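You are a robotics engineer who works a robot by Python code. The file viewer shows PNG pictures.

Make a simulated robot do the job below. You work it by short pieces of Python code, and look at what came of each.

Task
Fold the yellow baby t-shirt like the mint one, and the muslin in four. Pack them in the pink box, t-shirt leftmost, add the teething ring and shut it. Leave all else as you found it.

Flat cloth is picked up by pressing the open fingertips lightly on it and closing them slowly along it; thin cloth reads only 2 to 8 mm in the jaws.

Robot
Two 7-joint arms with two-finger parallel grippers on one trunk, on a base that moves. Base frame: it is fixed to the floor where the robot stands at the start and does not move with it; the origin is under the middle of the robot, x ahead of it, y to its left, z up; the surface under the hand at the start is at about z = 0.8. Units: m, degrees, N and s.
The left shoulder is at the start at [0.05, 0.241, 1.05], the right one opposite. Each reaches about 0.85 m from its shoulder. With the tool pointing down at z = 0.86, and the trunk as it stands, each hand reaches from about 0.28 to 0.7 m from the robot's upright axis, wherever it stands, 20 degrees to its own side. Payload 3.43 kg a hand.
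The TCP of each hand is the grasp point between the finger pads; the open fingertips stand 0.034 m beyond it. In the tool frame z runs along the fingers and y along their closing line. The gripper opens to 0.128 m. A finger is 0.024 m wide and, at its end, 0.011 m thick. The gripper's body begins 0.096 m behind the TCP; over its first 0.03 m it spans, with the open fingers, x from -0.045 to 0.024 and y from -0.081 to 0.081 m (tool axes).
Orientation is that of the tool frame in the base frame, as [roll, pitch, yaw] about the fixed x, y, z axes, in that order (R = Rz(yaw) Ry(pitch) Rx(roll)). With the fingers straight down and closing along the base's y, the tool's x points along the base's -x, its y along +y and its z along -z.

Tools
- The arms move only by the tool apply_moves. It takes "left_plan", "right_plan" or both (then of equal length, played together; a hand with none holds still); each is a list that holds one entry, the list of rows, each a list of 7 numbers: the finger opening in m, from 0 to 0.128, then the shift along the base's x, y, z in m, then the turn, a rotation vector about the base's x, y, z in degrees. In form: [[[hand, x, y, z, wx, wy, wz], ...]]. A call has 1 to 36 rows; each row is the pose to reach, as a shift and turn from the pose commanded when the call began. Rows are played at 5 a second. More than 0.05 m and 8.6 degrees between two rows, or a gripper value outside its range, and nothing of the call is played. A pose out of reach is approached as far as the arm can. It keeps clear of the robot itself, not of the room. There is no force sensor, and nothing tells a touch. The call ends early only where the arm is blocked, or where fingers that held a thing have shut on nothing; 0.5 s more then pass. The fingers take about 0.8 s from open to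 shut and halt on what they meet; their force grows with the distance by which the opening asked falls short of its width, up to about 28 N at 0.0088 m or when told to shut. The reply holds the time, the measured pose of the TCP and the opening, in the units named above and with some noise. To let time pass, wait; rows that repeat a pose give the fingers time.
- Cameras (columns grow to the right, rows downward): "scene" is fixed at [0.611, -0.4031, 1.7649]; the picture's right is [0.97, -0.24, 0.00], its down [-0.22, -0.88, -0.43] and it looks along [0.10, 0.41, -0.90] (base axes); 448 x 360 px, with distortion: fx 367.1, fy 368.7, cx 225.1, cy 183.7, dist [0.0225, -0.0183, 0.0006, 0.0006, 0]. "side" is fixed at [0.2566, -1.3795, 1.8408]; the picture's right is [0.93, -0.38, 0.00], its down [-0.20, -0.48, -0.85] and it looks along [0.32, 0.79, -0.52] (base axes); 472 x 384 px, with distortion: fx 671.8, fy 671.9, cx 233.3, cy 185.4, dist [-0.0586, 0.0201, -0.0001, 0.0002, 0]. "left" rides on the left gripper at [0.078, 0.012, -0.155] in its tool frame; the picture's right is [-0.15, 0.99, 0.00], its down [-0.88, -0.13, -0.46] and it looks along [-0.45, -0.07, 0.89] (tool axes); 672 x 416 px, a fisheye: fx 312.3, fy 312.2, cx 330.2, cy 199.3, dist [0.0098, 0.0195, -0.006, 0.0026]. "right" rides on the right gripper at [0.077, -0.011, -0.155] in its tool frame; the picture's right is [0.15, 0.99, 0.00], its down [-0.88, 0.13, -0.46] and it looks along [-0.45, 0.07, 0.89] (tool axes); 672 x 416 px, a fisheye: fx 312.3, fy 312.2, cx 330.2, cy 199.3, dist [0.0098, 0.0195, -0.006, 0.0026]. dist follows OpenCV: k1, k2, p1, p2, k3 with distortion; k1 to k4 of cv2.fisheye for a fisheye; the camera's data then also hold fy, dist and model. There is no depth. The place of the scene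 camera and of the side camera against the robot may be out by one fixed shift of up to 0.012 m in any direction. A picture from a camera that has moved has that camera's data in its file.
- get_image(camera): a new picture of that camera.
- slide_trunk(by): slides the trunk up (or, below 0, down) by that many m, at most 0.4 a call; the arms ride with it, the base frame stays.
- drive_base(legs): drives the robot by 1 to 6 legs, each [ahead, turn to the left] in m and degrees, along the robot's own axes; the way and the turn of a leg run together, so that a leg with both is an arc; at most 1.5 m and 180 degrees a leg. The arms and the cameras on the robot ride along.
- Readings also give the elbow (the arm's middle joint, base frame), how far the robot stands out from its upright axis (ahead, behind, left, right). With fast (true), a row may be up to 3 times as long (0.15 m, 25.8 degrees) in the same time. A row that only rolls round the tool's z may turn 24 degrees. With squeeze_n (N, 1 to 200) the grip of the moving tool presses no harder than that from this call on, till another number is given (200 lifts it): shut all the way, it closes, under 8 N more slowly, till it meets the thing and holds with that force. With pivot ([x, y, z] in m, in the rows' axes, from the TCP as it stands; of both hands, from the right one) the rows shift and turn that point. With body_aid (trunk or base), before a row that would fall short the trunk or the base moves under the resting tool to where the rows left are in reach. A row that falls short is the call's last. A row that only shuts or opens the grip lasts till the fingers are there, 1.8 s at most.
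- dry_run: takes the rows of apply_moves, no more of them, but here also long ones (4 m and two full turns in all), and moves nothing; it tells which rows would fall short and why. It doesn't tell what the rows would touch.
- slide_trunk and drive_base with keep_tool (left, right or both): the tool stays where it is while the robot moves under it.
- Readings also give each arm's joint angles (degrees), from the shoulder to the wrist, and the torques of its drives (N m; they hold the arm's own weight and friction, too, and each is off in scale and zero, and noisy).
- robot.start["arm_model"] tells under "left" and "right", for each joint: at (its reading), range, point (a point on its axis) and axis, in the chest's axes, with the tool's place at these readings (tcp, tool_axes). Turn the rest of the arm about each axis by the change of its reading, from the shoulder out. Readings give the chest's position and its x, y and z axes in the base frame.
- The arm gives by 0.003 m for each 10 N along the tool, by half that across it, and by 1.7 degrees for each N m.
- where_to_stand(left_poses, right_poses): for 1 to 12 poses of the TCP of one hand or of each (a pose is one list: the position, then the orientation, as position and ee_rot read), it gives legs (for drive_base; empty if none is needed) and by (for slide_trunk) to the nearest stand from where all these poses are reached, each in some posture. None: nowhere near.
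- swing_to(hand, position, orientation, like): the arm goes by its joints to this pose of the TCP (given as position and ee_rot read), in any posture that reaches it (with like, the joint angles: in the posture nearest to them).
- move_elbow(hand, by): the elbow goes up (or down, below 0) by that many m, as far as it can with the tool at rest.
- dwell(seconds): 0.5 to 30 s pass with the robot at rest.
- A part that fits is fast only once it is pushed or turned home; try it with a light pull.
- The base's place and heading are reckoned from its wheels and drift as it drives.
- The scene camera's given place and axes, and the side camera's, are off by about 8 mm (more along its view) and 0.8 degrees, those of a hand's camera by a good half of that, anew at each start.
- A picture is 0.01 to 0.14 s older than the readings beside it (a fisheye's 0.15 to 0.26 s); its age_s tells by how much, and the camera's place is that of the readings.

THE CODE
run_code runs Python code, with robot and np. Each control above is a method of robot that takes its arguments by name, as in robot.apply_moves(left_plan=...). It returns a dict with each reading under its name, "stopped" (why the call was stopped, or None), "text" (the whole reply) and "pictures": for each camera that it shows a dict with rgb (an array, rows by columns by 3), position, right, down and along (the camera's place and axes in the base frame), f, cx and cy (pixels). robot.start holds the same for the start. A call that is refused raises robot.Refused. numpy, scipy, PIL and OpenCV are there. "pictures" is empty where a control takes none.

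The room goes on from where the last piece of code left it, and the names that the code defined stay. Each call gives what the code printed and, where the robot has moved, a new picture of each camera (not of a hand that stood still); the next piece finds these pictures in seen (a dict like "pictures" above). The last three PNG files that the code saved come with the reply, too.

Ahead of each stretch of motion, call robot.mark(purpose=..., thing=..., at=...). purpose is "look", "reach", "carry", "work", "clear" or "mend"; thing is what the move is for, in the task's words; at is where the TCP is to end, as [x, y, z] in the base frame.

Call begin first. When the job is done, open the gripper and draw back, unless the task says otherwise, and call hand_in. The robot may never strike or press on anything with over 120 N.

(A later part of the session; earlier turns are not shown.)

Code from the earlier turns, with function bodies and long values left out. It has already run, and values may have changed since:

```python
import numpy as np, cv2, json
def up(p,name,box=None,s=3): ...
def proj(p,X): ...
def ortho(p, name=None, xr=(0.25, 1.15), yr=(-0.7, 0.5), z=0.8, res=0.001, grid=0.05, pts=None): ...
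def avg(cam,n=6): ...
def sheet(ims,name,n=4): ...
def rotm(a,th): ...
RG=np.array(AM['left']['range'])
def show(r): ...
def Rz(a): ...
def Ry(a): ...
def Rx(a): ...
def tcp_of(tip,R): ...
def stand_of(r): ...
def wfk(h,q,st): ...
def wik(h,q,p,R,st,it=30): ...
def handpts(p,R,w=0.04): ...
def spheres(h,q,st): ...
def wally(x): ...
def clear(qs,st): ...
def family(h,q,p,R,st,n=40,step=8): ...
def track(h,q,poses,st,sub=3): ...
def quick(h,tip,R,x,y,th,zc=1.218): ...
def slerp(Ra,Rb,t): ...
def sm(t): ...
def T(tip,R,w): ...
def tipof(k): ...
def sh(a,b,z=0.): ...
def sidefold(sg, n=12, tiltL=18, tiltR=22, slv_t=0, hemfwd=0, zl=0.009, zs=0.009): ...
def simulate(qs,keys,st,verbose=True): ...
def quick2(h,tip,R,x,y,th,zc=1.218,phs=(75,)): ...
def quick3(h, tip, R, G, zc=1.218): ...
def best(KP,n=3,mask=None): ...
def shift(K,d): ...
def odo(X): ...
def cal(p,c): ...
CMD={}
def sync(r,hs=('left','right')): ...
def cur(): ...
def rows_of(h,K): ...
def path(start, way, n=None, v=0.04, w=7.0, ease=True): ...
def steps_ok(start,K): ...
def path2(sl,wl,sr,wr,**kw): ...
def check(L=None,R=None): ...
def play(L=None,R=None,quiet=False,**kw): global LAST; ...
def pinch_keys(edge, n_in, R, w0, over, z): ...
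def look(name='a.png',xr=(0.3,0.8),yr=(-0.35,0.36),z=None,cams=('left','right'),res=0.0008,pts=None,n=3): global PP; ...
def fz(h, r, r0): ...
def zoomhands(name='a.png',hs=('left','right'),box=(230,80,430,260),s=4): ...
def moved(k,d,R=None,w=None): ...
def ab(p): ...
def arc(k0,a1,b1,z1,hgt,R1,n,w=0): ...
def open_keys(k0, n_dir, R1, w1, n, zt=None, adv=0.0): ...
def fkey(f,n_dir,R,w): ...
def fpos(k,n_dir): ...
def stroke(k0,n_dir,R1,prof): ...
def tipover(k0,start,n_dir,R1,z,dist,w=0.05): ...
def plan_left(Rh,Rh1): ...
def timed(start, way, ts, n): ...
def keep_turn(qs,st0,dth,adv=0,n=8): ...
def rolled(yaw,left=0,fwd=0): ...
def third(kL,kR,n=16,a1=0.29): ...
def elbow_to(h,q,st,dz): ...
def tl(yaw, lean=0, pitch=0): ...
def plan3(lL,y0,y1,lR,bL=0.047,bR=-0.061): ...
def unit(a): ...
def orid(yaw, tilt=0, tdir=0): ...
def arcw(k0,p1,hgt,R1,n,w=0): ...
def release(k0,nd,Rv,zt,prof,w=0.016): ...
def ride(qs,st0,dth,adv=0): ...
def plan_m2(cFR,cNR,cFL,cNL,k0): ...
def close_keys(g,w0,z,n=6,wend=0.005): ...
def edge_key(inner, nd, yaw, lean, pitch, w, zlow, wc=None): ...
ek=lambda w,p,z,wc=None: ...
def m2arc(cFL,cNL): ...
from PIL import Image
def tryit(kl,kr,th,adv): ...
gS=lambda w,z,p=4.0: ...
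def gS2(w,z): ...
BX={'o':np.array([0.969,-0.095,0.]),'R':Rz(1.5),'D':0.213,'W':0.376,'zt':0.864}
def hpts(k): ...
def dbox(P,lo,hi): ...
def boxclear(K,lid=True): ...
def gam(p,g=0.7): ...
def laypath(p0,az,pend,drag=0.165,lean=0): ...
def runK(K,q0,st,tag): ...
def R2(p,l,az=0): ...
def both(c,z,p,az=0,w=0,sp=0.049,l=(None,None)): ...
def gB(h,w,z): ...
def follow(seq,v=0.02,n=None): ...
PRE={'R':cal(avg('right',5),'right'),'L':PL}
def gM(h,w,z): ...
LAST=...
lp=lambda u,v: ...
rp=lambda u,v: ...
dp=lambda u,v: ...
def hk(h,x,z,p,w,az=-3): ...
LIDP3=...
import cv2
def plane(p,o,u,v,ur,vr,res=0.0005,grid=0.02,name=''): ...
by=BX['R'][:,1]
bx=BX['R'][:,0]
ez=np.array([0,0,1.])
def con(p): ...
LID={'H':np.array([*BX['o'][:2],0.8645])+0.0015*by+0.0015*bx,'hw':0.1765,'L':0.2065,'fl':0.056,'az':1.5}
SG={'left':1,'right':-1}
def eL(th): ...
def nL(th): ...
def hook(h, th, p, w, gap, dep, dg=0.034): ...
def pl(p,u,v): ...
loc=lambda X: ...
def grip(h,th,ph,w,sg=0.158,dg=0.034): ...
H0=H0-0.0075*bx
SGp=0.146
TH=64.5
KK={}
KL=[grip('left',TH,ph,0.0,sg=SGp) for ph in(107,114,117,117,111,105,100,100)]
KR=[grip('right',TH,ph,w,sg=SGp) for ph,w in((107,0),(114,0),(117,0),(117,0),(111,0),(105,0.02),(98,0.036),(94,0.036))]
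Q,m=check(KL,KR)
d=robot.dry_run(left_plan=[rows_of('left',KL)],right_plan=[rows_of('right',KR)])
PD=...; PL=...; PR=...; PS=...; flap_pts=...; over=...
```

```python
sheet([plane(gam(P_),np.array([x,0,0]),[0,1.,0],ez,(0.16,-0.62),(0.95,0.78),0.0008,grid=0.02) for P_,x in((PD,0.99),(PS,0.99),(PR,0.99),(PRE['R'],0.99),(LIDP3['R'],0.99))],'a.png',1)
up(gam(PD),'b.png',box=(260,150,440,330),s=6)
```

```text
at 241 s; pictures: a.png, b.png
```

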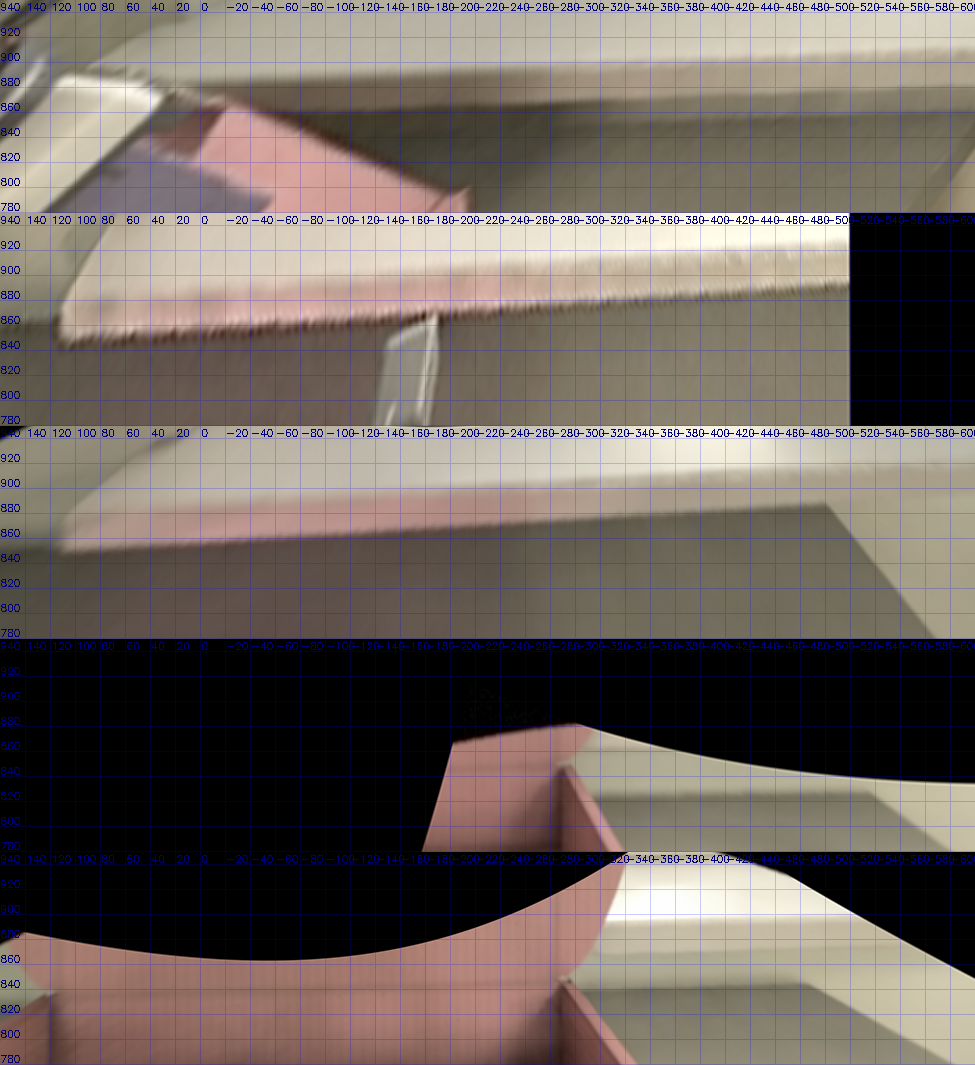

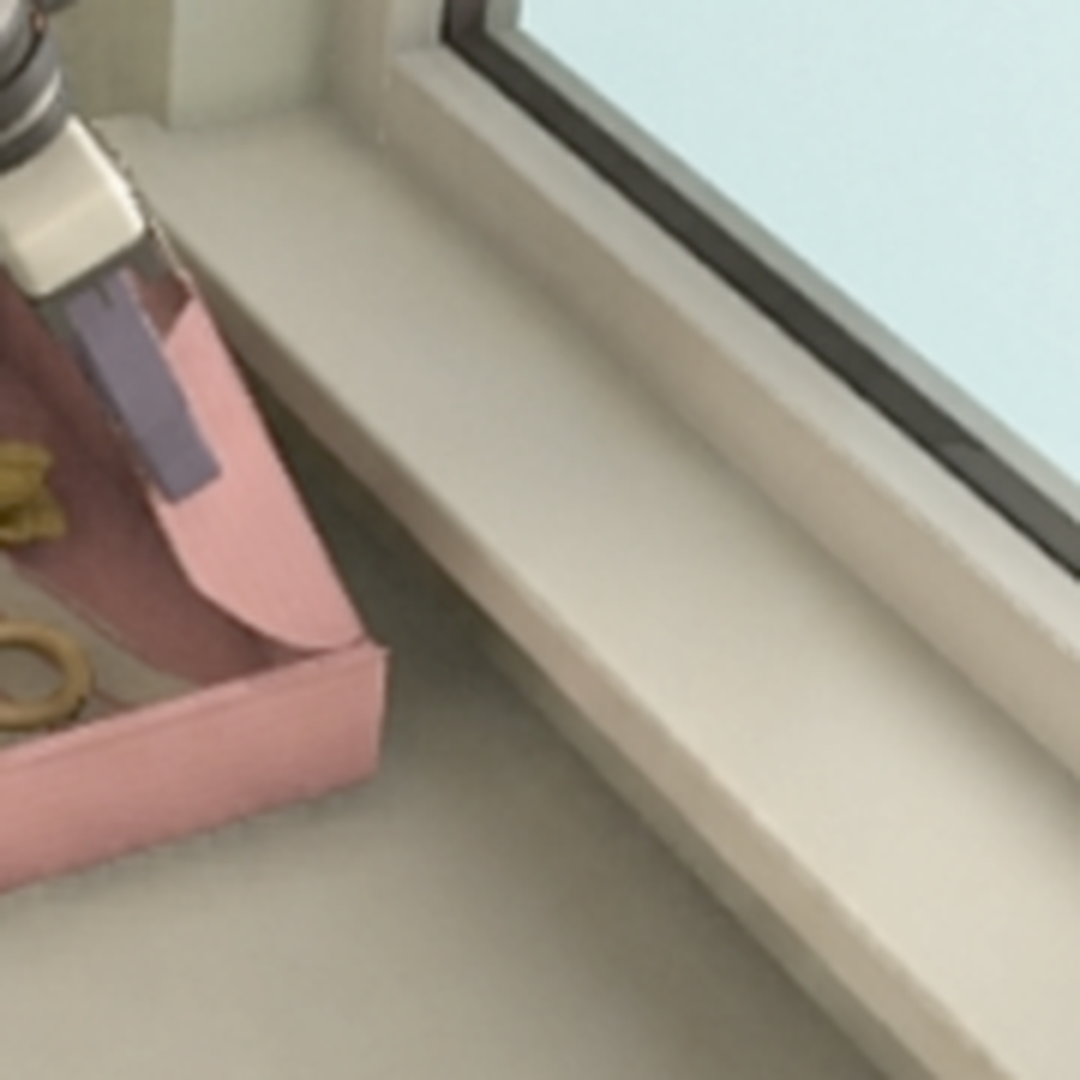

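```python
ths=[63,60,56,51.5,47,42.5,38,33.5,29.5,26,23.5,22.5]
KL=[grip('left',TH,99,0,sg=SGp)]*3+[grip('left',t,98,0,sg=SGp) for t in ths]
KR=[grip('right',TH,a,0,sg=SGp) for a in(96,98,99)]+[grip('right',t,98,0,sg=SGp) for t in ths]
Q,m=check(KL,KR); print(boxclear(KL,lid=False),boxclear(KR,lid=False)); st=stand_of(LAST)
print([wfk('left',q,st)[2][3].round(3).tolist() for q in Q['left'][::3]]); print(Q['left'][::3].round(0)); print(Q['right'][::3].round(0))
print(robot.dry_run(left_plan=[rows_of('left',KL)],right_plan=[rows_of('right',KR)])['text'][:300])
```

```text
{'wall_l': (-0.004, 11), 'tab_l': (0.06, 14), 'body_l': (0.215, 0), 'lim_l': (0.039, 0), 'wall_r': (0.559, 2), 'tab_r': (0.098, 14), 'body_r': (0.204, 2), 'lim_r': (-0.026, 14), 'arms': (0.165, 2)}
   rows {'left': 15, 'right': 15} {'left': [51.0, 45.0, -85.0, 103.0, -15.0, -57.0, 102.0], 'right': [65.0, 35.0, -102.0, 101.0, -190.0, 68.0, 112.0]}
{'front': (0.0295, 14), 'left': (0.0127, 14), 'right': (0.2793, 14), 'back': (0.1412, 14), 'floor': (0.0562, 14)} {'front': (0.0295, 14), 'left': (0.2774, 14), 'right': (0.0127, 14), 'back': (0.1412, 14), 'floor': (0.0747, 14)}
[[0.474, 0.23, 1.195], [0.47, 0.238, 1.192], [0.438, 0.28, 1.167], [0.406, 0.303, 1.132], [0.382, 0.304, 1.092]]
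[[ 83.  28. -77.  68.  65. -76.  48.]
 [ 82.  30. -78.  71.  63. -75.  49.]
 [ 76.  39. -80.  91.  48. -68.  64.]
 [ 66.  45. -83. 103.  22. -61.  82.]
 [ 55.  45. -84. 104.  -6. -58.  97.]]
[[  89.   22.  -88.   67. -110.   73.   53.]
 [  89.   24.  -89.   70. -112.   72.   58.]
 [  85.   32.  -93.   89. -130.   66.   76.]
 [  77.   36.  -98.  101. -157.   65.   95.]
 [  68.   36. -101.  102. -183.   67.  109.]]
right hand would fall short: row 13, 14, 15 (row 13: joint 3, 5 at its end (1 is at the shoulder); short by 0.012 m and 4.0 degrees; another posture of the arm reaches the last pose; with body_aid the robot looks for a place from which the rows are in reach)
at 241 s; pictures: scene, side
```

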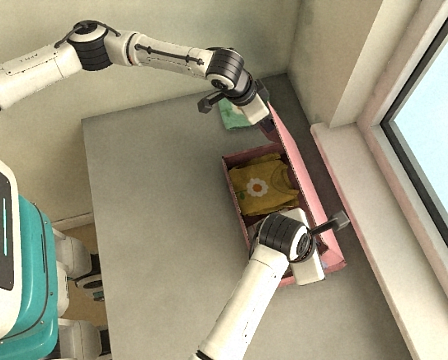

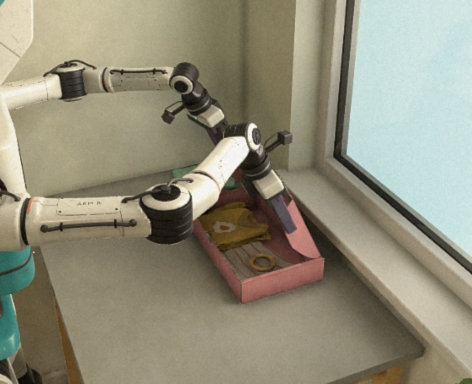

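```python
import inspect, time
show(LAST); print(RG)
```

```text
t 241.5 stopped None base [0.1554, -0.1503, 2.2] chest [0.1566, -0.1512, 1.2252] out [0.7, 0.28, 0.44, 0.4]
  left [0.8276, 0.0705, 1.0125] [-175.6, 24.8, -167.7] w 0.0025 q [83.1, 27.7, -77.1, 67.3, 64.9, -76.7, 48.6] elb [0.475, 0.228, 1.195] tq [17.83, 0.03, 5.05, 0.57, -0.29, 0.45, 0.17]
  right [0.8356, -0.2744, 1.0119] [-178.2, -25.4, -2.9] w 0.0356 q [89.2, 22.5, -88.7, 66.8, -109.6, 72.9, 51.5] elb [0.512, -0.48, 1.222] tq [15.14, 0.17, 6.54, -1.0, -0.32, -0.4, 0.06]
[[ -66.  170.]
 [ -23.  147.]
 [-147.  147.]
 [   2.  144.]
 [-164.  164.]
 [-115.  115.]
 [-172.  172.]]
at 241 s; pictures: none, as the robot has not moved
```

```python
P={c:cal(avg(c,4),c) for c in ['scene','side','left','right']}
up(gam(P['scene']),'a.png',None,2.5); up(gam(P['side']),'b.png',None,2.5)
sheet([gam(P['left'])['rgb'],gam(P['right'])['rgb']],'c.png',2)
```

```text
at 241 s; pictures: a.png, b.png, c.png
```

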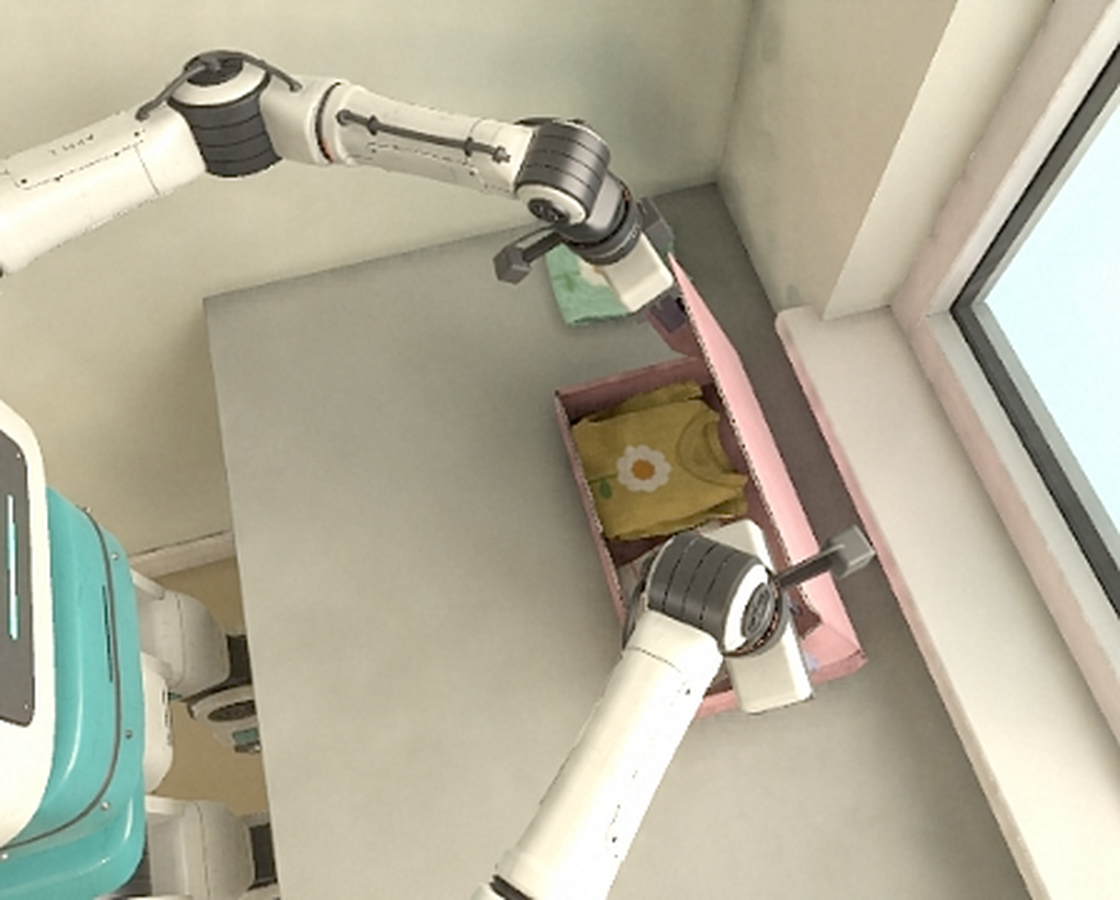

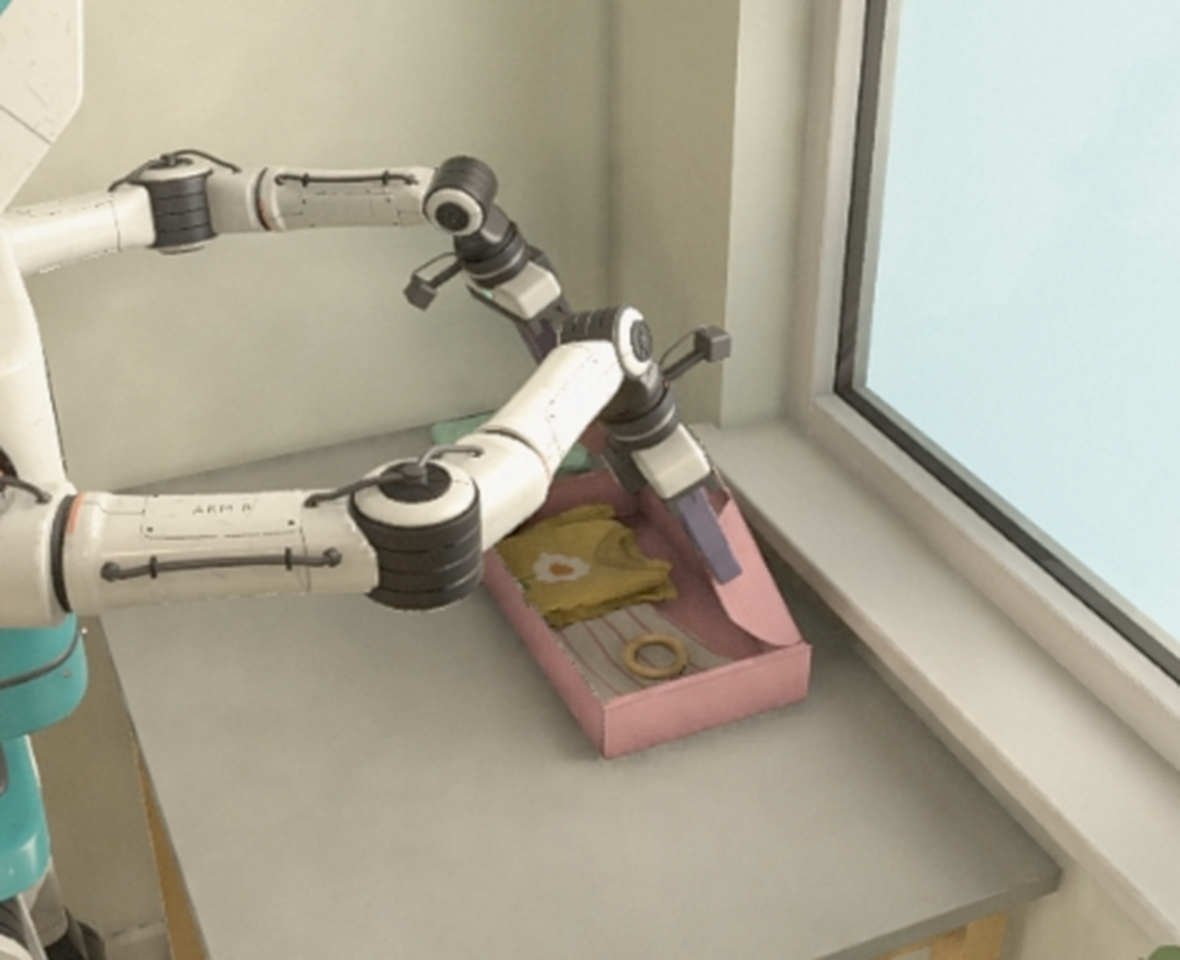

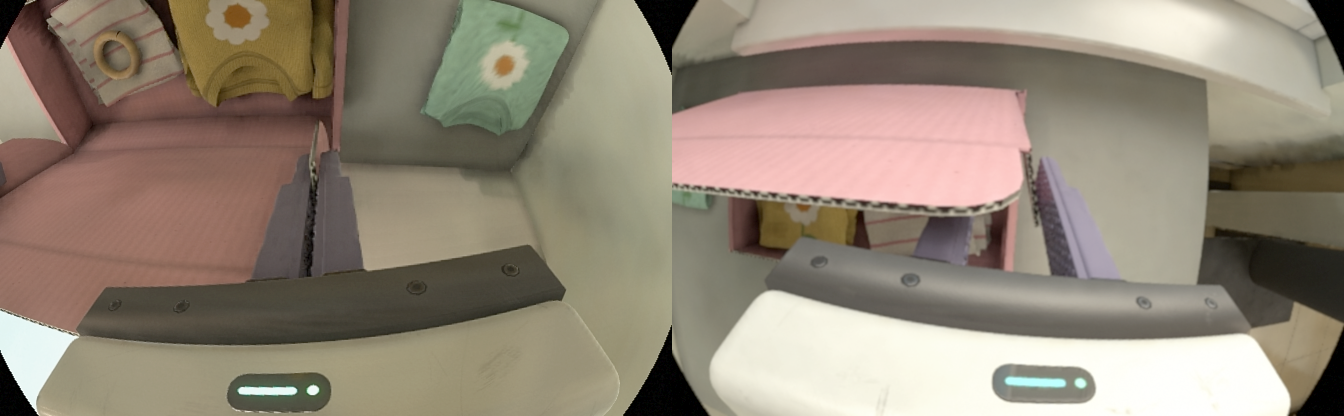

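```python
def Rp(p,az=None): return Rz(LID['az'] if az is None else az)@Ry(-p)@Rx(180)
def corner(c,p,w,az=None):
    R=Rp(p,az); return T(c+0.012*R[:,0],R,w)
def fpt(th,al,l,y=0,off=0):
    # point on the outer face of the front flap; al = flap angle below the horizontal
    return LID['H']+LID['L']*eL(th)+l*eL(-al)+(0.00125+off)*nL(-al)+y*by
def keep_trunk(qs,st0,dz,n=10):
    P_={h:wfk(h,qs[h],st0)[:2] for h in qs}; qs=dict(qs)
    for k in range(1,n+1):
        st=(st0[0]+[0,0,dz*k/n],st0[1])
        for h in qs: qs[h],_=wik(h,qs[h],*P_[h],st)
    return qs,st
st0=stand_of(LAST)
for dz in [0,-0.08,-0.14,-0.2,-0.26]:
    qs,st=keep_trunk(cur(),st0,dz)
    print('dz',dz,{h:qs[h].round(0).tolist() for h in qs},{h:wfk(h,qs[h],st)[2][3].round(3).tolist() for h in qs})
    ths=np.linspace(64.5,26,12)
    K={h:[grip(h,t,98,0,sg=SGp) for t in ths] for h in('left','right')}
    Q,m=simulate(qs,K,st)
    print('    end',{h:Q[h][-1].round(0).tolist() for h in Q},{h:wfk(h,Q[h][-1],st)[2][3].round(3).tolist() for h in qs})
```

```text
dz 0 {'left': [83.0, 28.0, -77.0, 67.0, 65.0, -77.0, 49.0], 'right': [89.0, 22.0, -89.0, 67.0, -110.0, 73.0, 51.0]} {'left': [0.475, 0.228, 1.196], 'right': [0.512, -0.48, 1.222]}
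   {'wall_l': (-0.004, 10), 'tab_l': (0.081, 11), 'body_l': (0.215, 0), 'lim_l': (0.039, 0), 'wall_r': (0.56, 0), 'tab_r': (0.115, 11), 'body_r': (0.204, 0), 'lim_r': (-0.019, 11), 'arms': (0.166, 0)}
    end {'left': [55.0, 45.0, -84.0, 104.0, -6.0, -58.0, 97.0], 'right': [68.0, 36.0, -101.0, 102.0, -183.0, 67.0, 109.0]} {'left': [0.382, 0.304, 1.092], 'right': [0.463, -0.546, 1.121]}
dz -0.08 {'left': [91.0, 26.0, -75.0, 65.0, 69.0, -84.0, 46.0], 'right': [96.0, 21.0, -86.0, 65.0, -105.0, 80.0, 48.0]} {'left': [0.48, 0.222, 1.154], 'right': [0.512, -0.475, 1.179]}
   {'wall_l': (-0.017, 11), 'tab_l': (0.081, 11), 'body_l': (0.213, 0), 'lim_l': (0.031, 0), 'wall_r': (0.56, 0), 'tab_r': (0.115, 11), 'body_r': (0.201, 0), 'lim_r': (-0.008, 11), 'arms': (0.166, 0)}
    end {'left': [64.0, 49.0, -83.0, 112.0, 6.0, -64.0, 91.0], 'right': [77.0, 39.0, -99.0, 111.0, -172.0, 71.0, 103.0]} {'left': [0.389, 0.318, 1.052], 'right': [0.469, -0.559, 1.087]}
dz -0.14 {'left': [97.0, 24.0, -73.0, 60.0, 71.0, -89.0, 43.0], 'right': [102.0, 19.0, -84.0, 60.0, -102.0, 85.0, 45.0]} {'left': [0.483, 0.209, 1.125], 'right': [0.51, -0.463, 1.148]}
   {'wall_l': (-0.022, 11), 'tab_l': (0.081, 11), 'body_l': (0.207, 0), 'lim_l': (0.026, 0), 'wall_r': (0.56, 0), 'tab_r': (0.115, 11), 'body_r': (0.193, 0), 'lim_r': (0.001, 11), 'arms': (0.166, 0)}
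    end {'left': [72.0, 50.0, -81.0, 116.0, 15.0, -68.0, 86.0], 'right': [85.0, 40.0, -97.0, 114.0, -163.0, 74.0, 99.0]} {'left': [0.394, 0.324, 1.02], 'right': [0.471, -0.565, 1.06]}
dz -0.2 {'left': [103.0, 20.0, -72.0, 51.0, 72.0, -94.0, 39.0], 'right': [107.0, 15.0, -82.0, 51.0, -100.0, 90.0, 40.0]} {'left': [0.484, 0.189, 1.099], 'right': [0.507, -0.443, 1.119]}
   {'wall_l': (-0.023, 11), 'tab_l': (0.081, 11), 'body_l': (0.196, 0), 'lim_l': (0.022, 0), 'wall_r': (0.56, 0), 'tab_r': (0.115, 11), 'body_r': (0.18, 0), 'lim_r': (0.01, 11), 'arms': (0.166, 0)}
    end {'left': [79.0, 50.0, -79.0, 118.0, 25.0, -71.0, 82.0], 'right': [92.0, 41.0, -94.0, 116.0, -154.0, 76.0, 95.0]} {'left': [0.4, 0.325, 0.989], 'right': [0.47, -0.568, 1.033]}
dz -0.26 {'left': [110.0, 13.0, -71.0, 37.0, 73.0, -97.0, 32.0], 'right': [113.0, 9.0, -81.0, 37.0, -99.0, 94.0, 32.0]} {'left': [0.481, 0.154, 1.078], 'right': [0.498, -0.408, 1.091]}
   {'wall_l': (-0.021, 11), 'tab_l': (0.081, 11), 'body_l': (0.175, 0), 'lim_l': (0.018, 0), 'wall_r': (0.56, 0), 'tab_r': (0.115, 11), 'body_r': (0.157, 0), 'lim_r': (0.02, 11), 'arms': (0.166, 0)}
    end {'left': [87.0, 50.0, -76.0, 117.0, 34.0, -75.0, 77.0], 'right': [99.0, 40.0, -91.0, 115.0, -144.0, 77.0, 90.0]} {'left': [0.405, 0.323, 0.957], 'right': [0.467, -0.567, 1.005]}
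at 241 s; pictures: none, as the robot has not moved
```

```python
for dz in [0,-0.1,-0.16]:
  for el in [-0.04,-0.08,-0.12]:
    qs,st=keep_trunk(cur(),st0,dz)
    qs={h:elbow_to(h,qs[h],st,el) for h in qs}
    print('dz',dz,'el',el,{h:qs[h].round(0).tolist() for h in qs})
    ths=np.linspace(64.5,26,12)
    K={h:[grip(h,t,98,0,sg=SGp) for t in ths] for h in('left','right')}
    Q,m=simulate(qs,K,st,False)
    print('    end',{h:Q[h][-1].round(0).tolist() for h in Q},{h:wfk(h,Q[h][-1],st)[2][3].round(3).tolist() for h in qs},{k:m[k] for k in('wall_l','lim_l','lim_r')})
```

```text
dz 0 el -0.04 {'left': [74.0, 24.0, -59.0, 67.0, 52.0, -85.0, 44.0], 'right': [80.0, 21.0, -72.0, 67.0, -122.0, 81.0, 48.0]}
    end {'left': [39.0, 42.0, -65.0, 104.0, -8.0, -57.0, 83.0], 'right': [54.0, 36.0, -84.0, 102.0, -187.0, 66.0, 96.0]} {'left': [0.352, 0.291, 1.044], 'right': [0.434, -0.549, 1.073]} {'wall_l': (0.008, 10), 'lim_l': (0.031, 0), 'lim_r': (-0.023, 11)}
dz 0 el -0.08 {'left': [66.0, 18.0, -41.0, 67.0, 37.0, -92.0, 36.0], 'right': [71.0, 17.0, -55.0, 67.0, -135.0, 88.0, 42.0]}
    end {'left': [24.0, 33.0, -43.0, 104.0, -9.0, -54.0, 65.0], 'right': [39.0, 33.0, -65.0, 102.0, -191.0, 64.0, 82.0]} {'left': [0.316, 0.255, 0.989], 'right': [0.398, -0.536, 1.021]} {'wall_l': (0.043, 10), 'lim_l': (0.023, 0), 'lim_r': (-0.027, 11)}
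dz 0 el -0.12 {'left': [57.0, 1.0, -10.0, 67.0, 6.0, -99.0, 18.0], 'right': [63.0, 9.0, -35.0, 67.0, -154.0, 95.0, 32.0]}
    end {'left': [9.0, 6.0, -12.0, 104.0, -8.0, -50.0, 25.0], 'right': [23.0, 22.0, -43.0, 102.0, -196.0, 60.0, 62.0]} {'left': [0.267, 0.124, 0.924], 'right': [0.348, -0.491, 0.963]} {'wall_l': (0.174, 10), 'lim_l': (0.016, 0), 'lim_r': (-0.032, 11)}
dz -0.1 el -0.04 {'left': [83.0, 22.0, -55.0, 64.0, 54.0, -94.0, 41.0], 'right': [89.0, 19.0, -67.0, 63.0, -118.0, 90.0, 44.0]}
    end {'left': [49.0, 45.0, -61.0, 114.0, 7.0, -67.0, 75.0], 'right': [64.0, 39.0, -80.0, 112.0, -174.0, 74.0, 88.0]} {'left': [0.371, 0.305, 0.98], 'right': [0.45, -0.562, 1.016]} {'wall_l': (-0.004, 11), 'lim_l': (0.021, 0), 'lim_r': (-0.01, 11)}
dz -0.1 el -0.08 {'left': [75.0, 13.0, -33.0, 64.0, 34.0, -103.0, 32.0], 'right': [80.0, 13.0, -48.0, 63.0, -136.0, 99.0, 38.0]}
    end {'left': [30.0, 32.0, -36.0, 114.0, 2.0, -68.0, 53.0], 'right': [46.0, 33.0, -58.0, 112.0, -180.0, 75.0, 72.0]} {'left': [0.342, 0.251, 0.901], 'right': [0.42, -0.539, 0.946]} {'wall_l': (0.049, 11), 'lim_l': (0.013, 0), 'lim_r': (-0.016, 11)}
dz -0.1 el -0.12 {'left': [70.0, -4.0, -2.0, 64.0, -1.0, -108.0, 13.0], 'right': [72.0, 2.0, -24.0, 63.0, -161.0, 106.0, 25.0]}
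    end {'left': [17.0, -0.0, -7.0, 114.0, -5.0, -67.0, 15.0], 'right': [27.0, 17.0, -33.0, 112.0, -188.0, 73.0, 47.0]} {'left': [0.309, 0.092, 0.835], 'right': [0.371, -0.463, 0.866]} {'wall_l': (0.206, 11), 'lim_l': (0.007, 0), 'lim_r': (-0.024, 11)}
dz -0.16 el -0.04 {'left': [90.0, 18.0, -51.0, 58.0, 53.0, -100.0, 37.0], 'right': [94.0, 15.0, -63.0, 57.0, -119.0, 96.0, 40.0]}
    end {'left': [53.0, 44.0, -55.0, 117.0, 15.0, -73.0, 69.0], 'right': [68.0, 39.0, -74.0, 115.0, -166.0, 79.0, 82.0]} {'left': [0.384, 0.303, 0.934], 'right': [0.458, -0.561, 0.975]} {'wall_l': (-0.002, 11), 'lim_l': (0.015, 0), 'lim_r': (-0.002, 11)}
dz -0.16 el -0.08 {'left': [81.0, 7.0, -22.0, 58.0, 23.0, -109.0, 25.0], 'right': [86.0, 9.0, -41.0, 57.0, -140.0, 104.0, 33.0]}
    end {'left': [31.0, 22.0, -24.0, 117.0, 4.0, -78.0, 38.0], 'right': [48.0, 30.0, -50.0, 115.0, -175.0, 82.0, 63.0]} {'left': [0.361, 0.205, 0.826], 'right': [0.434, -0.524, 0.889]} {'wall_l': (0.096, 11), 'lim_l': (0.006, 1), 'lim_r': (-0.011, 11)}
dz -0.16 el -0.12 {'left': [79.0, -5.0, -1.0, 58.0, -2.0, -111.0, 13.0], 'right': [79.0, -7.0, -8.0, 57.0, -178.0, 111.0, 16.0]}
    end {'left': [25.0, -2.0, -6.0, 117.0, -5.0, -78.0, 12.0], 'right': [28.0, 1.0, -20.0, 115.0, -191.0, 81.0, 27.0]} {'left': [0.347, 0.083, 0.793], 'right': [0.376, -0.385, 0.799]} {'wall_l': (0.208, 11), 'lim_l': (0.003, 1), 'lim_r': (-0.027, 11)}
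at 241 s; pictures: none, as the robot has not moved
```

```python
def guide(th,ph,yaw,w,sg=0.146,dg=0.034,back=0,out=0,upn=0):
    # right hand: the outer fingertip rests on the outer face of the right flap, the tool yawed about that tip
    e,n_=eL(th),nL(th); f=-by*np.cos(np.radians(ph))-n_*np.sin(np.radians(ph))
    k=grip('right',th,ph,w,sg,dg); inw=np.cross(f,e); inw*=np.sign(inw@by)
    Ry_=rotm(f,np.radians(yaw)); 
    if (Ry_@k[1][:,2])@by<k[1][:,2]@by: Ry_=rotm(f,np.radians(-yaw))
    R=Ry_@k[1]; c=tipof(k)-0.00125*inw
    return T(c+(Ry_@inw)*w/2+back*e-out*by+upn*n_,R,w)
def wedge(p,lean,y,w,gap=0,dep=0.010,lift=0):
    # the fingers' undersides rest on the box's rear top edge, the tips dep beyond it
    R1=Rp(p); R=rotm(R1[:,0],np.radians(lean))@R1
    if R[:,2]@by<0: R=rotm(R1[:,0],np.radians(-lean))@R1
    E=LID['H']+y*by+0.001*bx+0.001*ez
    return T(E+(0.012+gap)*R1[:,0]+dep*R1[:,2]+lift*ez,R,w)
def lidclear(k,th,al=None):
    # smallest signed distance of hand points from the lid plate / front flap (outside positive), and where
    X=hpts(k); P=X-LID['H']; s,y,n_=P@eL(th),P@by,P@nL(th); L=LID['L']+(LID['fl'] if al is None else 0)
    return dbox(np.c_[s,y,n_],[0,-0.178,-0.00125],[L,0.178,0.00125])
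print(np.round(tipof(CMD['right']),4), np.round(tipof(guide(64.5,102,0,0.036)),4))
for el,yaw in [(-0.075,15),(-0.075,22)]:
    qs=cur(); st=st0; qs['left']=elbow_to('left',qs['left'],st,el)
    ths=np.linspace(64.5,27,12); fr=np.linspace(0,1,12)
    K={'left':[grip('left',t,100,0,sg=SGp) for t in ths],'right':[guide(t,102,yaw*x,0.036) for t,x in zip(ths,fr)]}
    Q,m=simulate(qs,K,st); q1={h:Q[h][-1] for h in Q}; print({h:q1[h].round(0).tolist() for h in q1})
    way=[guide(25,102,yaw,0.036,back=0.055,out=0.008),guide(23,102,yaw,0.036,back=0.06,out=0.06),guide(23,102,yaw,0.036,back=0.05,out=0.065,upn=0.05)]
    KR=path(K['right'][-1],way+[wedge(52,10,-0.10,0.036,lift=0.03),wedge(52,10,-0.10,0.036)])
    KL=[grip('left',t,100,0,sg=SGp) for t in np.interp(np.arange(len(KR)),[0,5,99],[27,21,21])]
    Q,m=simulate(q1,{'left':KL,'right':KR},st); q2={h:Q[h][-1] for h in Q}; print(len(KR),{h:q2[h].round(0).tolist() for h in q2}); print(Q['right'][:,4].round(0))
    print([round(float(lidclear(k,t)),3) for k,t in zip(KR,np.interp(np.arange(len(KR)),[0,5,99],[27,21,21]))])
```

```text
[ 0.8508 -0.2747  0.9817] [ 0.854  -0.2536  0.9835]
   {'wall_l': (0.038, 10), 'tab_l': (0.087, 11), 'body_l': (0.181, 11), 'lim_l': (0.024, 0), 'wall_r': (0.54, 0), 'tab_r': (0.113, 11), 'body_r': (0.198, 0), 'lim_r': (-0.027, 11), 'arms': (0.147, 0)}
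{'left': [27.0, 35.0, -46.0, 104.0, -7.0, -56.0, 68.0], 'right': [59.0, 44.0, -91.0, 103.0, -191.0, 46.0, 109.0]}
   {'wall_l': (0.039, 0), 'tab_l': (0.051, 5), 'body_l': (0.171, 5), 'lim_l': (0.04, 0), 'wall_r': (0.514, 12), 'tab_r': (0.114, 13), 'body_r': (0.166, 13), 'lim_r': (-0.041, 3), 'arms': (0.19, 13)}
14 {'left': [21.0, 33.0, -45.0, 102.0, -20.0, -49.0, 76.0], 'right': [76.0, 7.0, -107.0, 41.0, -132.0, 24.0, 66.0]}
[-193. -195. -199. -205. -198. -190. -180. -172. -163. -155. -145. -135.
 -132. -132.]
[0.011, 0.01, 0.009, 0.017, 0.01, 0.024, 0.029, 0.019, 0.025, 0.031, 0.034, 0.03, 0.018, -0.001]
   {'wall_l': (0.038, 10), 'tab_l': (0.087, 11), 'body_l': (0.181, 11), 'lim_l': (0.024, 0), 'wall_r': (0.54, 0), 'tab_r': (0.106, 11), 'body_r': (0.198, 0), 'lim_r': (-0.031, 11), 'arms': (0.147, 0)}
{'left': [27.0, 35.0, -46.0, 104.0, -7.0, -56.0, 68.0], 'right': [52.0, 47.0, -83.0, 102.0, -195.0, 33.0, 107.0]}
   {'wall_l': (0.039, 0), 'tab_l': (0.051, 5), 'body_l': (0.171, 5), 'lim_l': (0.04, 0), 'wall_r': (0.514, 12), 'tab_r': (0.111, 3), 'body_r': (0.166, 13), 'lim_r': (-0.048, 3), 'arms': (0.19, 13)}
14 {'left': [21.0, 33.0, -45.0, 102.0, -20.0, -49.0, 76.0], 'right': [76.0, 7.0, -106.0, 41.0, -133.0, 25.0, 66.0]}
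[-197. -200. -204. -212. -203. -193. -182. -172. -163. -154. -144. -135.
 -132. -133.]
[0.012, 0.011, 0.01, 0.018, 0.012, 0.026, 0.029, 0.024, 0.026, 0.03, 0.033, 0.03, 0.018, -0.001]
at 241 s; pictures: none, as the robot has not moved
```

```python
def leaned(p,lean):
    R1=Rp(p); R=rotm(R1[:,0],np.radians(lean))@R1
    return R if (R[:,2]@by)*lean>=0 else rotm(R1[:,0],np.radians(-lean))@R1
def oguide(th,ph,p,lean=22,s=0.16,d=0.036,off=0,w=0):
    # shut right fingers touch the outer face of the right flap with their tip
    e,n_=eL(th),nL(th); f=-by*np.cos(np.radians(ph))-n_*np.sin(np.radians(ph)); m=np.cross(f,e); m*=-np.sign(m@by)
    R=leaned(p,lean); C=np.array([[a,b,0] for a in(-0.012,0.012) for b in(-0.011-w/2,0.011+w/2)])@R.T
    c=C[np.argsort(C@m)[:2]].mean(0); c=c-m*(c@m-(C@m).min())
    return T(LID['H']+s*e-LID['hw']*by+d*f+(0.00125+off)*m-c,R,w)
def dustclear(k,h,th,ph):
    e,n_=eL(th),nL(th); f=SG[h]*by*np.cos(np.radians(ph))-n_*np.sin(np.radians(ph)); m=np.cross(f,e)
    P=hpts(k)-LID['H']-SG[h]*LID['hw']*by
    return dbox(np.c_[P@e,P@f,P@m],[0.02,0,-0.00125],[0.195,0.053,0.00125])
def shift(k,d,w=None,R=None): return T(tipof(k)+d,k[1] if R is None else R,k[2] if w is None else w)
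e0,n0=eL(TH),nL(TH); k0=CMD['right']
wayA=[shift(k0,0.056*e0-0.002*by),shift(k0,0.066*e0-0.03*by,0.015,leaned(26,8)),oguide(TH,72,27,16,s=0.18,off=0.012),oguide(TH,85,28,20,s=0.163),oguide(TH,102,29)]
KA=path(k0,wayA,v=0.022,w=6)
print(len(KA),'lid',[round(float(lidclear(k,TH)),3) for k in KA]); print('flap77',[round(float(dustclear(k,'right',TH,77)),3) for k in KA]); print('flap62',[round(float(dustclear(k,'right',TH,62)),3) for k in KA])
qs=cur(); qs['left']=elbow_to('left',qs['left'],st0,-0.075)
Q,m=simulate(qs,{'right':KA},st0); qs['right']=Q['right'][-1]
ths=np.linspace(TH,21,12)
KB={'left':[grip('left',t,100,0,sg=SGp) for t in ths],'right':[oguide(t,102,np.interp(t,[21,TH],[42,29])) for t in ths]}
Q,m=simulate(qs,KB,st0); q1={h:Q[h][-1] for h in Q}; print({h:q1[h].round(0).tolist() for h in q1})
print('lid',[round(float(lidclear(k,t)),3) for k,t in zip(KB['right'],ths)]); print(boxclear(KB['right'],False),boxclear(KB['left'],False))
k1=KB['right'][-1]; YH=-0.085
wayC=[shift(k1,-0.022*by+0.012*ez),shift(k1,-0.02*by+0.055*ez+0.035*bx),wedge(50,12,YH-0.02,0,lift=0.055,dep=-0.02),wedge(52,10,YH,0,lift=0.018),wedge(52,10,YH,0)]
KC=path(k1,wayC,v=0.035); Q,m=simulate(q1,{'right':KC},st0); q2=dict(q1,right=Q['right'][-1]); print(len(KC),q2['right'].round(0),[round(float(lidclear(k,21)),3) for k in KC], tipof(KC[-1]).round(3), hpts(KC[-1])[:,0].max())
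print('stop angle',[(t,round(float(lidclear((KC[-1][0]+0.0*ez,*KC[-1][1:]),t)),4)) for t in(20,22,24,26,28)])
```

```text
9 lid [0.013, 0.014, 0.014, 0.015, 0.021, 0.027, 0.028, 0.022, 0.019]
flap77 [0.001, 0.003, 0.006, 0.015, 0.019, 0.013, 0.011, -0.001, -0.001]
flap62 [0.001, 0.001, 0.004, 0.013, 0.017, 0.001, -0.001, -0.001, -0.001]
   {'wall_l': (0.114, 0), 'tab_l': (0.265, 0), 'body_l': (0.189, 0), 'lim_l': (0.024, 0), 'wall_r': (0.563, 0), 'tab_r': (0.259, 8), 'body_r': (0.207, 0), 'lim_r': (0.036, 2), 'arms': (0.167, 0)}
   {'wall_l': (0.038, 9), 'tab_l': (0.051, 11), 'body_l': (0.171, 11), 'lim_l': (0.024, 0), 'wall_r': (0.625, 11), 'tab_r': (0.138, 11), 'body_r': (0.231, 0), 'lim_r': (0.033, 11), 'arms': (0.237, 3)}
{'left': [21.0, 33.0, -45.0, 102.0, -20.0, -49.0, 76.0], 'right': [64.0, 49.0, -84.0, 97.0, -131.0, 36.0, 54.0]}
lid [0.019, 0.018, 0.017, 0.016, 0.014, 0.013, 0.011, 0.01, 0.009, 0.008, 0.007, 0.006]
{'front': (0.0375, 11), 'left': (0.3479, 11), 'right': (0.0113, 11), 'back': (0.1434, 11), 'floor': (0.0717, 11)} {'front': (0.0241, 11), 'left': (0.0085, 11), 'right': (0.2769, 11), 'back': (0.1411, 11), 'floor': (0.0468, 11)}
   {'wall_l': (0.045, 0), 'tab_l': (0.051, 0), 'body_l': (0.171, 0), 'lim_l': (0.042, 0), 'wall_r': (0.499, 9), 'tab_r': (0.114, 9), 'body_r': (0.155, 9), 'lim_r': (0.022, 9), 'arms': (0.179, 9)}
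10 [  69.    5.  -86.   38. -142.   30.   55.] [0.02, 0.015, 0.022, 0.028, 0.037, 0.048, 0.057, 0.045, 0.018, -0.001] [ 0.958 -0.182  0.869] 0.9675883791840598
stop angle [(20, -0.001), (22, -0.0011), (24, -0.0012), (26, -0.0012), (28, -0.0011)]
at 241 s; pictures: none, as the robot has not moved
```

```python
def th_on_wall(al,DW=0.213):
    # lid angle at which the flap's inner face lies on the front wall's outer top edge
    Wp=LID['H']-DW*bx; Wp[2]=0.864
    for t in np.arange(0,30,0.1):
        C=LID['H']+LID['L']*eL(t)
        if (Wp-C)@nL(-al)<=-0.00125: return round(float(t),1)
print([(a,th_on_wall(a)) for a in(0,20,40,50,60,65,70,75,80)])
YP=-0.06; WP=0.08
def pk(th,al,p,l=0.036,off=0,w=WP): return corner(fpt(th,al,l,YP,off),p,w)
kL=KB['left'][-1]; TS=24
e1=eL(21)
Rm=lambda a: rotm(kL[1][:,2],np.radians(a))@kL[1]
for sgn in(1,-1):
    pre=pk(TS,-TS,58,off=0.02)
    wayD=[shift(kL,0.015*e1,0.016),shift(kL,0.075*e1,0.016),shift(kL,0.135*e1-0.005*by,0.02,Rm(sgn*20)),T(np.array([0.665,-0.03,0.965]),Rm(sgn*95),0.04),T(np.array([0.68,-0.135,0.99]),Rm(sgn*160),0.07),pre]
    KD=path(kL,wayD,v=0.035,w=8)
    Q,m=simulate(q2,{'left':KD},st0); q3=dict(q2,left=Q['left'][-1]); print(sgn,len(KD),q3['left'].round(0),[round(float(lidclear(k,TS)),3) for k in KD])
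    if m['lim_l'][0]<0: continue
    wayE=[pk(TS,-TS,58),pk(10,-10,65),pk(0.5,0,70),pk(1.3,25,75),pk(2.6,45,77),pk(4.5,60,78),pk(8,68,80),pk(13,73,84),pk(18,79,88),pk(17,87,90),pk(11,88,90)]
    KE=path(pre,wayE,v=0.015); Q,m=simulate(q3,{'left':KE},st0); print(len(KE),Q['left'][[0,len(KE)//2,-1]].round(0),boxclear(KE,False))
    print(np.array([tipof(k) for k in wayE]).round(3)); print(wfk('left',Q['left'][-1],st0)[2][3])
```

```text
[(0, 0.3), (20, 0.9), (40, 1.9), (50, 2.7), (60, 4.0), (65, 5.1), (70, 7.1), (75, None), (80, None)]
   {'wall_l': (-0.011, 6), 'tab_l': (0.058, 0), 'body_l': (0.095, 16), 'lim_l': (0.012, 9), 'wall_r': (0.499, 0), 'tab_r': (0.114, 0), 'body_r': (0.155, 0), 'lim_r': (0.022, 0), 'arms': (0.01, 29)}
1 30 [ 72.   9. -89. 102.  14. -93. -90.] [0.022, 0.023, 0.024, 0.027, 0.035, 0.037, 0.034, 0.03, 0.027, 0.025, 0.025, 0.026, 0.026, 0.027, 0.028, 0.029, 0.03, 0.032, 0.033, 0.034, 0.034, 0.031, 0.029, 0.027, 0.023, 0.016, 0.008, 0.004, 0.012, 0.019]
   {'wall_l': (0.173, 0), 'tab_l': (0.036, 16), 'body_l': (0.116, 16), 'lim_l': (0.022, 0), 'wall_r': (0.499, 0), 'tab_r': (0.114, 0), 'body_r': (0.155, 0), 'lim_r': (0.022, 0), 'arms': (0.011, 0)}
17 [[  72.    9.  -90.  103.   14.  -93.  -90.]
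 [  59.    6. -107.   95.  -12.  -91.  -73.]
 [  55.    0. -116.   75.  -32.  -91.  -60.]] {'front': (0.0009, 11), 'left': (0.1839, 15), 'right': (0.0663, 16), 'back': (0.1955, 14), 'floor': (0.031, 16)}
[[ 0.727 -0.163  0.974]
 [ 0.708 -0.164  0.919]
 [ 0.703 -0.164  0.879]
 [ 0.705 -0.164  0.867]
 [ 0.711 -0.164  0.861]
 [ 0.719 -0.164  0.862]
 [ 0.724 -0.163  0.872]
 [ 0.73  -0.163  0.889]
 [ 0.737 -0.163  0.905]
 [ 0.741 -0.163  0.901]
 [ 0.736 -0.163  0.88 ]]
[0.44686798 0.08394788 1.03939103]
   {'wall_l': (0.014, 4), 'tab_l': (0.058, 0), 'body_l': (-0.118, 22), 'lim_l': (-0.027, 27), 'wall_r': (0.499, 0), 'tab_r': (0.114, 0), 'body_r': (0.155, 0), 'lim_r': (0.022, 0), 'arms': (0.01, 27)}
-1 28 [ -0. -50. -20. 102. -54. -55. 182.] [0.022, 0.023, 0.024, 0.025, 0.029, 0.031, 0.029, 0.027, 0.025, 0.024, 0.025, 0.026, 0.026, 0.027, 0.028, 0.029, 0.029, 0.03, 0.031, 0.032, 0.032, 0.03, 0.029, 0.028, 0.026, 0.016, 0.008, 0.019]
at 241 s; pictures: none, as the robot has not moved
```

```python
def lidclear2(k,th,smin=0.03):
    P=hpts(k)-LID['H']; s,y,n_=P@eL(th),P@by,P@nL(th); return dbox(np.c_[s,y,n_],[smin,-0.178,-0.00125],[0.2625,0.178,0.00125])
YH=-0.062; YP=-0.032; WP=0.10
def pk(th,al,p,l=0.036,off=0,w=None): return corner(fpt(th,al,l,YP,off),p,WP if w is None else w)
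for el in(-0.08,-0.095):
    qs=cur(); qs['left']=elbow_to('left',qs['left'],st0,el)
    wayA=[shift(k0,0.056*e0-0.002*by),shift(k0,0.066*e0-0.03*by,0.015,leaned(26,8)),oguide(TH,72,27,17,s=0.18,off=0.012),oguide(TH,85,28,22,s=0.163),oguide(TH,102,29,24)]
    KA=path(k0,wayA,v=0.02,w=6); Q,m=simulate(qs,{'right':KA},st0,False); qs['right']=Q['right'][-1]
    KB={'left':[grip('left',t,100,0,sg=SGp) for t in ths],'right':[oguide(t,102,np.interp(t,[21,TH],[42,29]),np.interp(t,[21,TH],[27,24])) for t in ths]}
    Q,m=simulate(qs,KB,st0); q1={h:Q[h][-1] for h in Q}; k1=KB['right'][-1]
    wayC=[shift(k1,-0.022*by+0.012*ez),shift(k1,-0.02*by+0.055*ez+0.035*bx),wedge(48,25,YH-0.02,0,lift=0.05,dep=-0.02),wedge(49,24,YH,0,lift=0.018,dep=0.012),wedge(49,24,YH,0,dep=0.012)]
    KC=path(k1,wayC,v=0.035); Q,m=simulate(q1,{'right':KC},st0); q2=dict(q1,right=Q['right'][-1]); print(q2['right'].round(0),[(t,round(float(lidclear2(KC[-1],t)),4)) for t in(20,22,24,26,28)],hpts(KC[-1])[:,0].max())
    pre=pk(TS,-TS,64,off=0.016)
    wayD=[shift(kL,0.015*e1,0.016),shift(kL,0.07*e1,0.016),shift(kL,0.125*e1-0.06*by,0.02,Rm(10)),T(np.array([0.665,-0.075,0.955]),Rm(70),0.04),T(np.array([0.668,-0.125,0.99]),Rm(150),0.085),pre]
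    KD=path(kL,wayD,v=0.035,w=8)
    Q,m=simulate(q2,{'left':KD},st0); q3=dict(q2,left=Q['left'][-1]); print(len(KD),q3['left'].round(0),[round(float(lidclear(k,TS)),3) for k in KD])
    wayE=[pk(TS,-TS,64),pk(10,-10,68),pk(0.5,0,72),pk(1.1,25,75),pk(2.3,45,77),pk(5,63,78),pk(10,66,81),pk(15,68,84),pk(19,77,88),pk(18.5,86,90),pk(11,88,90)]
    KE=path(pre,wayE,v=0.015); Q,m=simulate(q3,{'left':KE},st0); print(len(KE),Q['left'][[0,len(KE)//2,-1]].round(0),boxclear(KE,False)); print()
```

```text
{'wall_l': (0.045, 9), 'tab_l': (0.051, 11), 'body_l': (0.164, 11), 'lim_l': (0.023, 0), 'wall_r': (0.626, 0), 'tab_r': (0.129, 11), 'body_r': (0.231, 0), 'lim_r': (0.044, 11), 'arms': (0.243, 0)}
   {'wall_l': (0.053, 0), 'tab_l': (0.051, 0), 'body_l': (0.164, 0), 'lim_l': (0.042, 0), 'wall_r': (0.504, 10), 'tab_r': (0.107, 10), 'body_r': (0.146, 10), 'lim_r': (0.021, 10), 'arms': (0.195, 10)}
[ 68.   2. -75.  23. -94.  23.  -2.] [(20, 0.0027), (22, -0.0009), (24, -0.0003), (26, -0.0012), (28, -0.0003)] 0.971234118732063
   {'wall_l': (0.025, 3), 'tab_l': (0.058, 0), 'body_l': (0.084, 11), 'lim_l': (0.012, 23), 'wall_r': (0.504, 0), 'tab_r': (0.107, 0), 'body_r': (0.146, 0), 'lim_r': (0.021, 0), 'arms': (0.055, 30)}
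31 [ 72.  14. -94. 108.   7. -93. -86.] [0.022, 0.023, 0.024, 0.026, 0.033, 0.035, 0.031, 0.028, 0.025, 0.024, 0.023, 0.023, 0.025, 0.026, 0.028, 0.029, 0.033, 0.037, 0.04, 0.043, 0.044, 0.042, 0.04, 0.039, 0.034, 0.027, 0.018, 0.008, -0.001, 0.008, 0.013]
   {'wall_l': (0.146, 0), 'tab_l': (0.036, 16), 'body_l': (0.121, 8), 'lim_l': (0.022, 3), 'wall_r': (0.504, 0), 'tab_r': (0.107, 0), 'body_r': (0.146, 0), 'lim_r': (0.021, 0), 'arms': (0.058, 0)}
17 [[  71.   14.  -95.  108.    6.  -93.  -85.]
 [  58.   10. -111.   96.  -18.  -91.  -69.]
 [  55.    5. -116.   79.  -33.  -91.  -59.]] {'front': (0.0026, 10), 'left': (0.1461, 16), 'right': (0.0843, 16), 'back': (0.1948, 14), 'floor': (0.031, 16)}

   {'wall_l': (0.073, 9), 'tab_l': (0.051, 11), 'body_l': (0.137, 11), 'lim_l': (0.02, 0), 'wall_r': (0.626, 0), 'tab_r': (0.129, 11), 'body_r': (0.231, 0), 'lim_r': (0.044, 11), 'arms': (0.243, 0)}
   {'wall_l': (0.083, 0), 'tab_l': (0.051, 0), 'body_l': (0.137, 0), 'lim_l': (0.042, 0), 'wall_r': (0.504, 10), 'tab_r': (0.107, 10), 'body_r': (0.146, 10), 'lim_r': (0.021, 10), 'arms': (0.195, 10)}
[ 68.   2. -75.  23. -94.  23.  -2.] [(20, 0.0027), (22, -0.0009), (24, -0.0003), (26, -0.0012), (28, -0.0003)] 0.971234118732063
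   {'wall_l': (0.059, 3), 'tab_l': (0.058, 0), 'body_l': (0.072, 10), 'lim_l': (0.014, 24), 'wall_r': (0.504, 0), 'tab_r': (0.107, 0), 'body_r': (0.146, 0), 'lim_r': (0.021, 0), 'arms': (0.055, 30)}
31 [ 64.  14. -87. 108.   1. -93. -93.] [0.022, 0.023, 0.024, 0.026, 0.033, 0.035, 0.031, 0.028, 0.025, 0.024, 0.023, 0.023, 0.025, 0.026, 0.028, 0.029, 0.033, 0.037, 0.04, 0.043, 0.044, 0.042, 0.04, 0.039, 0.034, 0.027, 0.018, 0.008, -0.001, 0.008, 0.013]
   {'wall_l': (0.145, 2), 'tab_l': (0.036, 16), 'body_l': (0.121, 8), 'lim_l': (0.022, 0), 'wall_r': (0.504, 0), 'tab_r': (0.107, 0), 'body_r': (0.146, 0), 'lim_r': (0.021, 0), 'arms': (0.058, 0)}
17 [[  63.   14.  -87.  108.   -0.  -93.  -93.]
 [  51.   12. -103.   96.  -24.  -89.  -76.]
 [  50.    7. -108.   79.  -40.  -87.  -65.]] {'front': (0.0026, 10), 'left': (0.1461, 16), 'right': (0.0843, 16), 'back': (0.1948, 14), 'floor': (0.031, 16)}
at 241 s; pictures: none, as the robot has not moved
```

```python
def lid_pts(th,al=None):
    al=-th if al is None else al; H=LID['H']; C=H+LID['L']*eL(th); E=C+LID['fl']*eL(-al); a=LID['hw']*by; b=0.172*by
    return [np.array([H+a,H-a,C-a,C+a,H+a]),np.array([C-b,E-b,E+b,C+b])]
def rim_pts():
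    o=np.array([*BX['o'][:2],BX['zt']]); R=BX['R']; D,W=BX['D'],BX['W']/2
    return np.array([o+R@np.array(v) for v in[(0,W,0),(-D,W,0),(-D,-W,0),(0,-W,0),(0,-W,-0.064),(-D,-W,-0.064),(-D,-W,0)]])
cv=lid_pts(TH)+[rim_pts(),flap_pts('right',TH,77)]
sheet([over(P['side'],cv,(180,140,340,310),5),over(P['scene'],cv,(210,90,360,300),4)],'a.png',2)
sheet([over(P['left'],lid_pts(TH)+[rim_pts(),flap_pts('left',TH,100)],(0,0,420,340),2),over(P['right'],cv,(0,60,460,300),2)],'b.png',2)
```

```text
at 241 s; pictures: a.png, b.png
```

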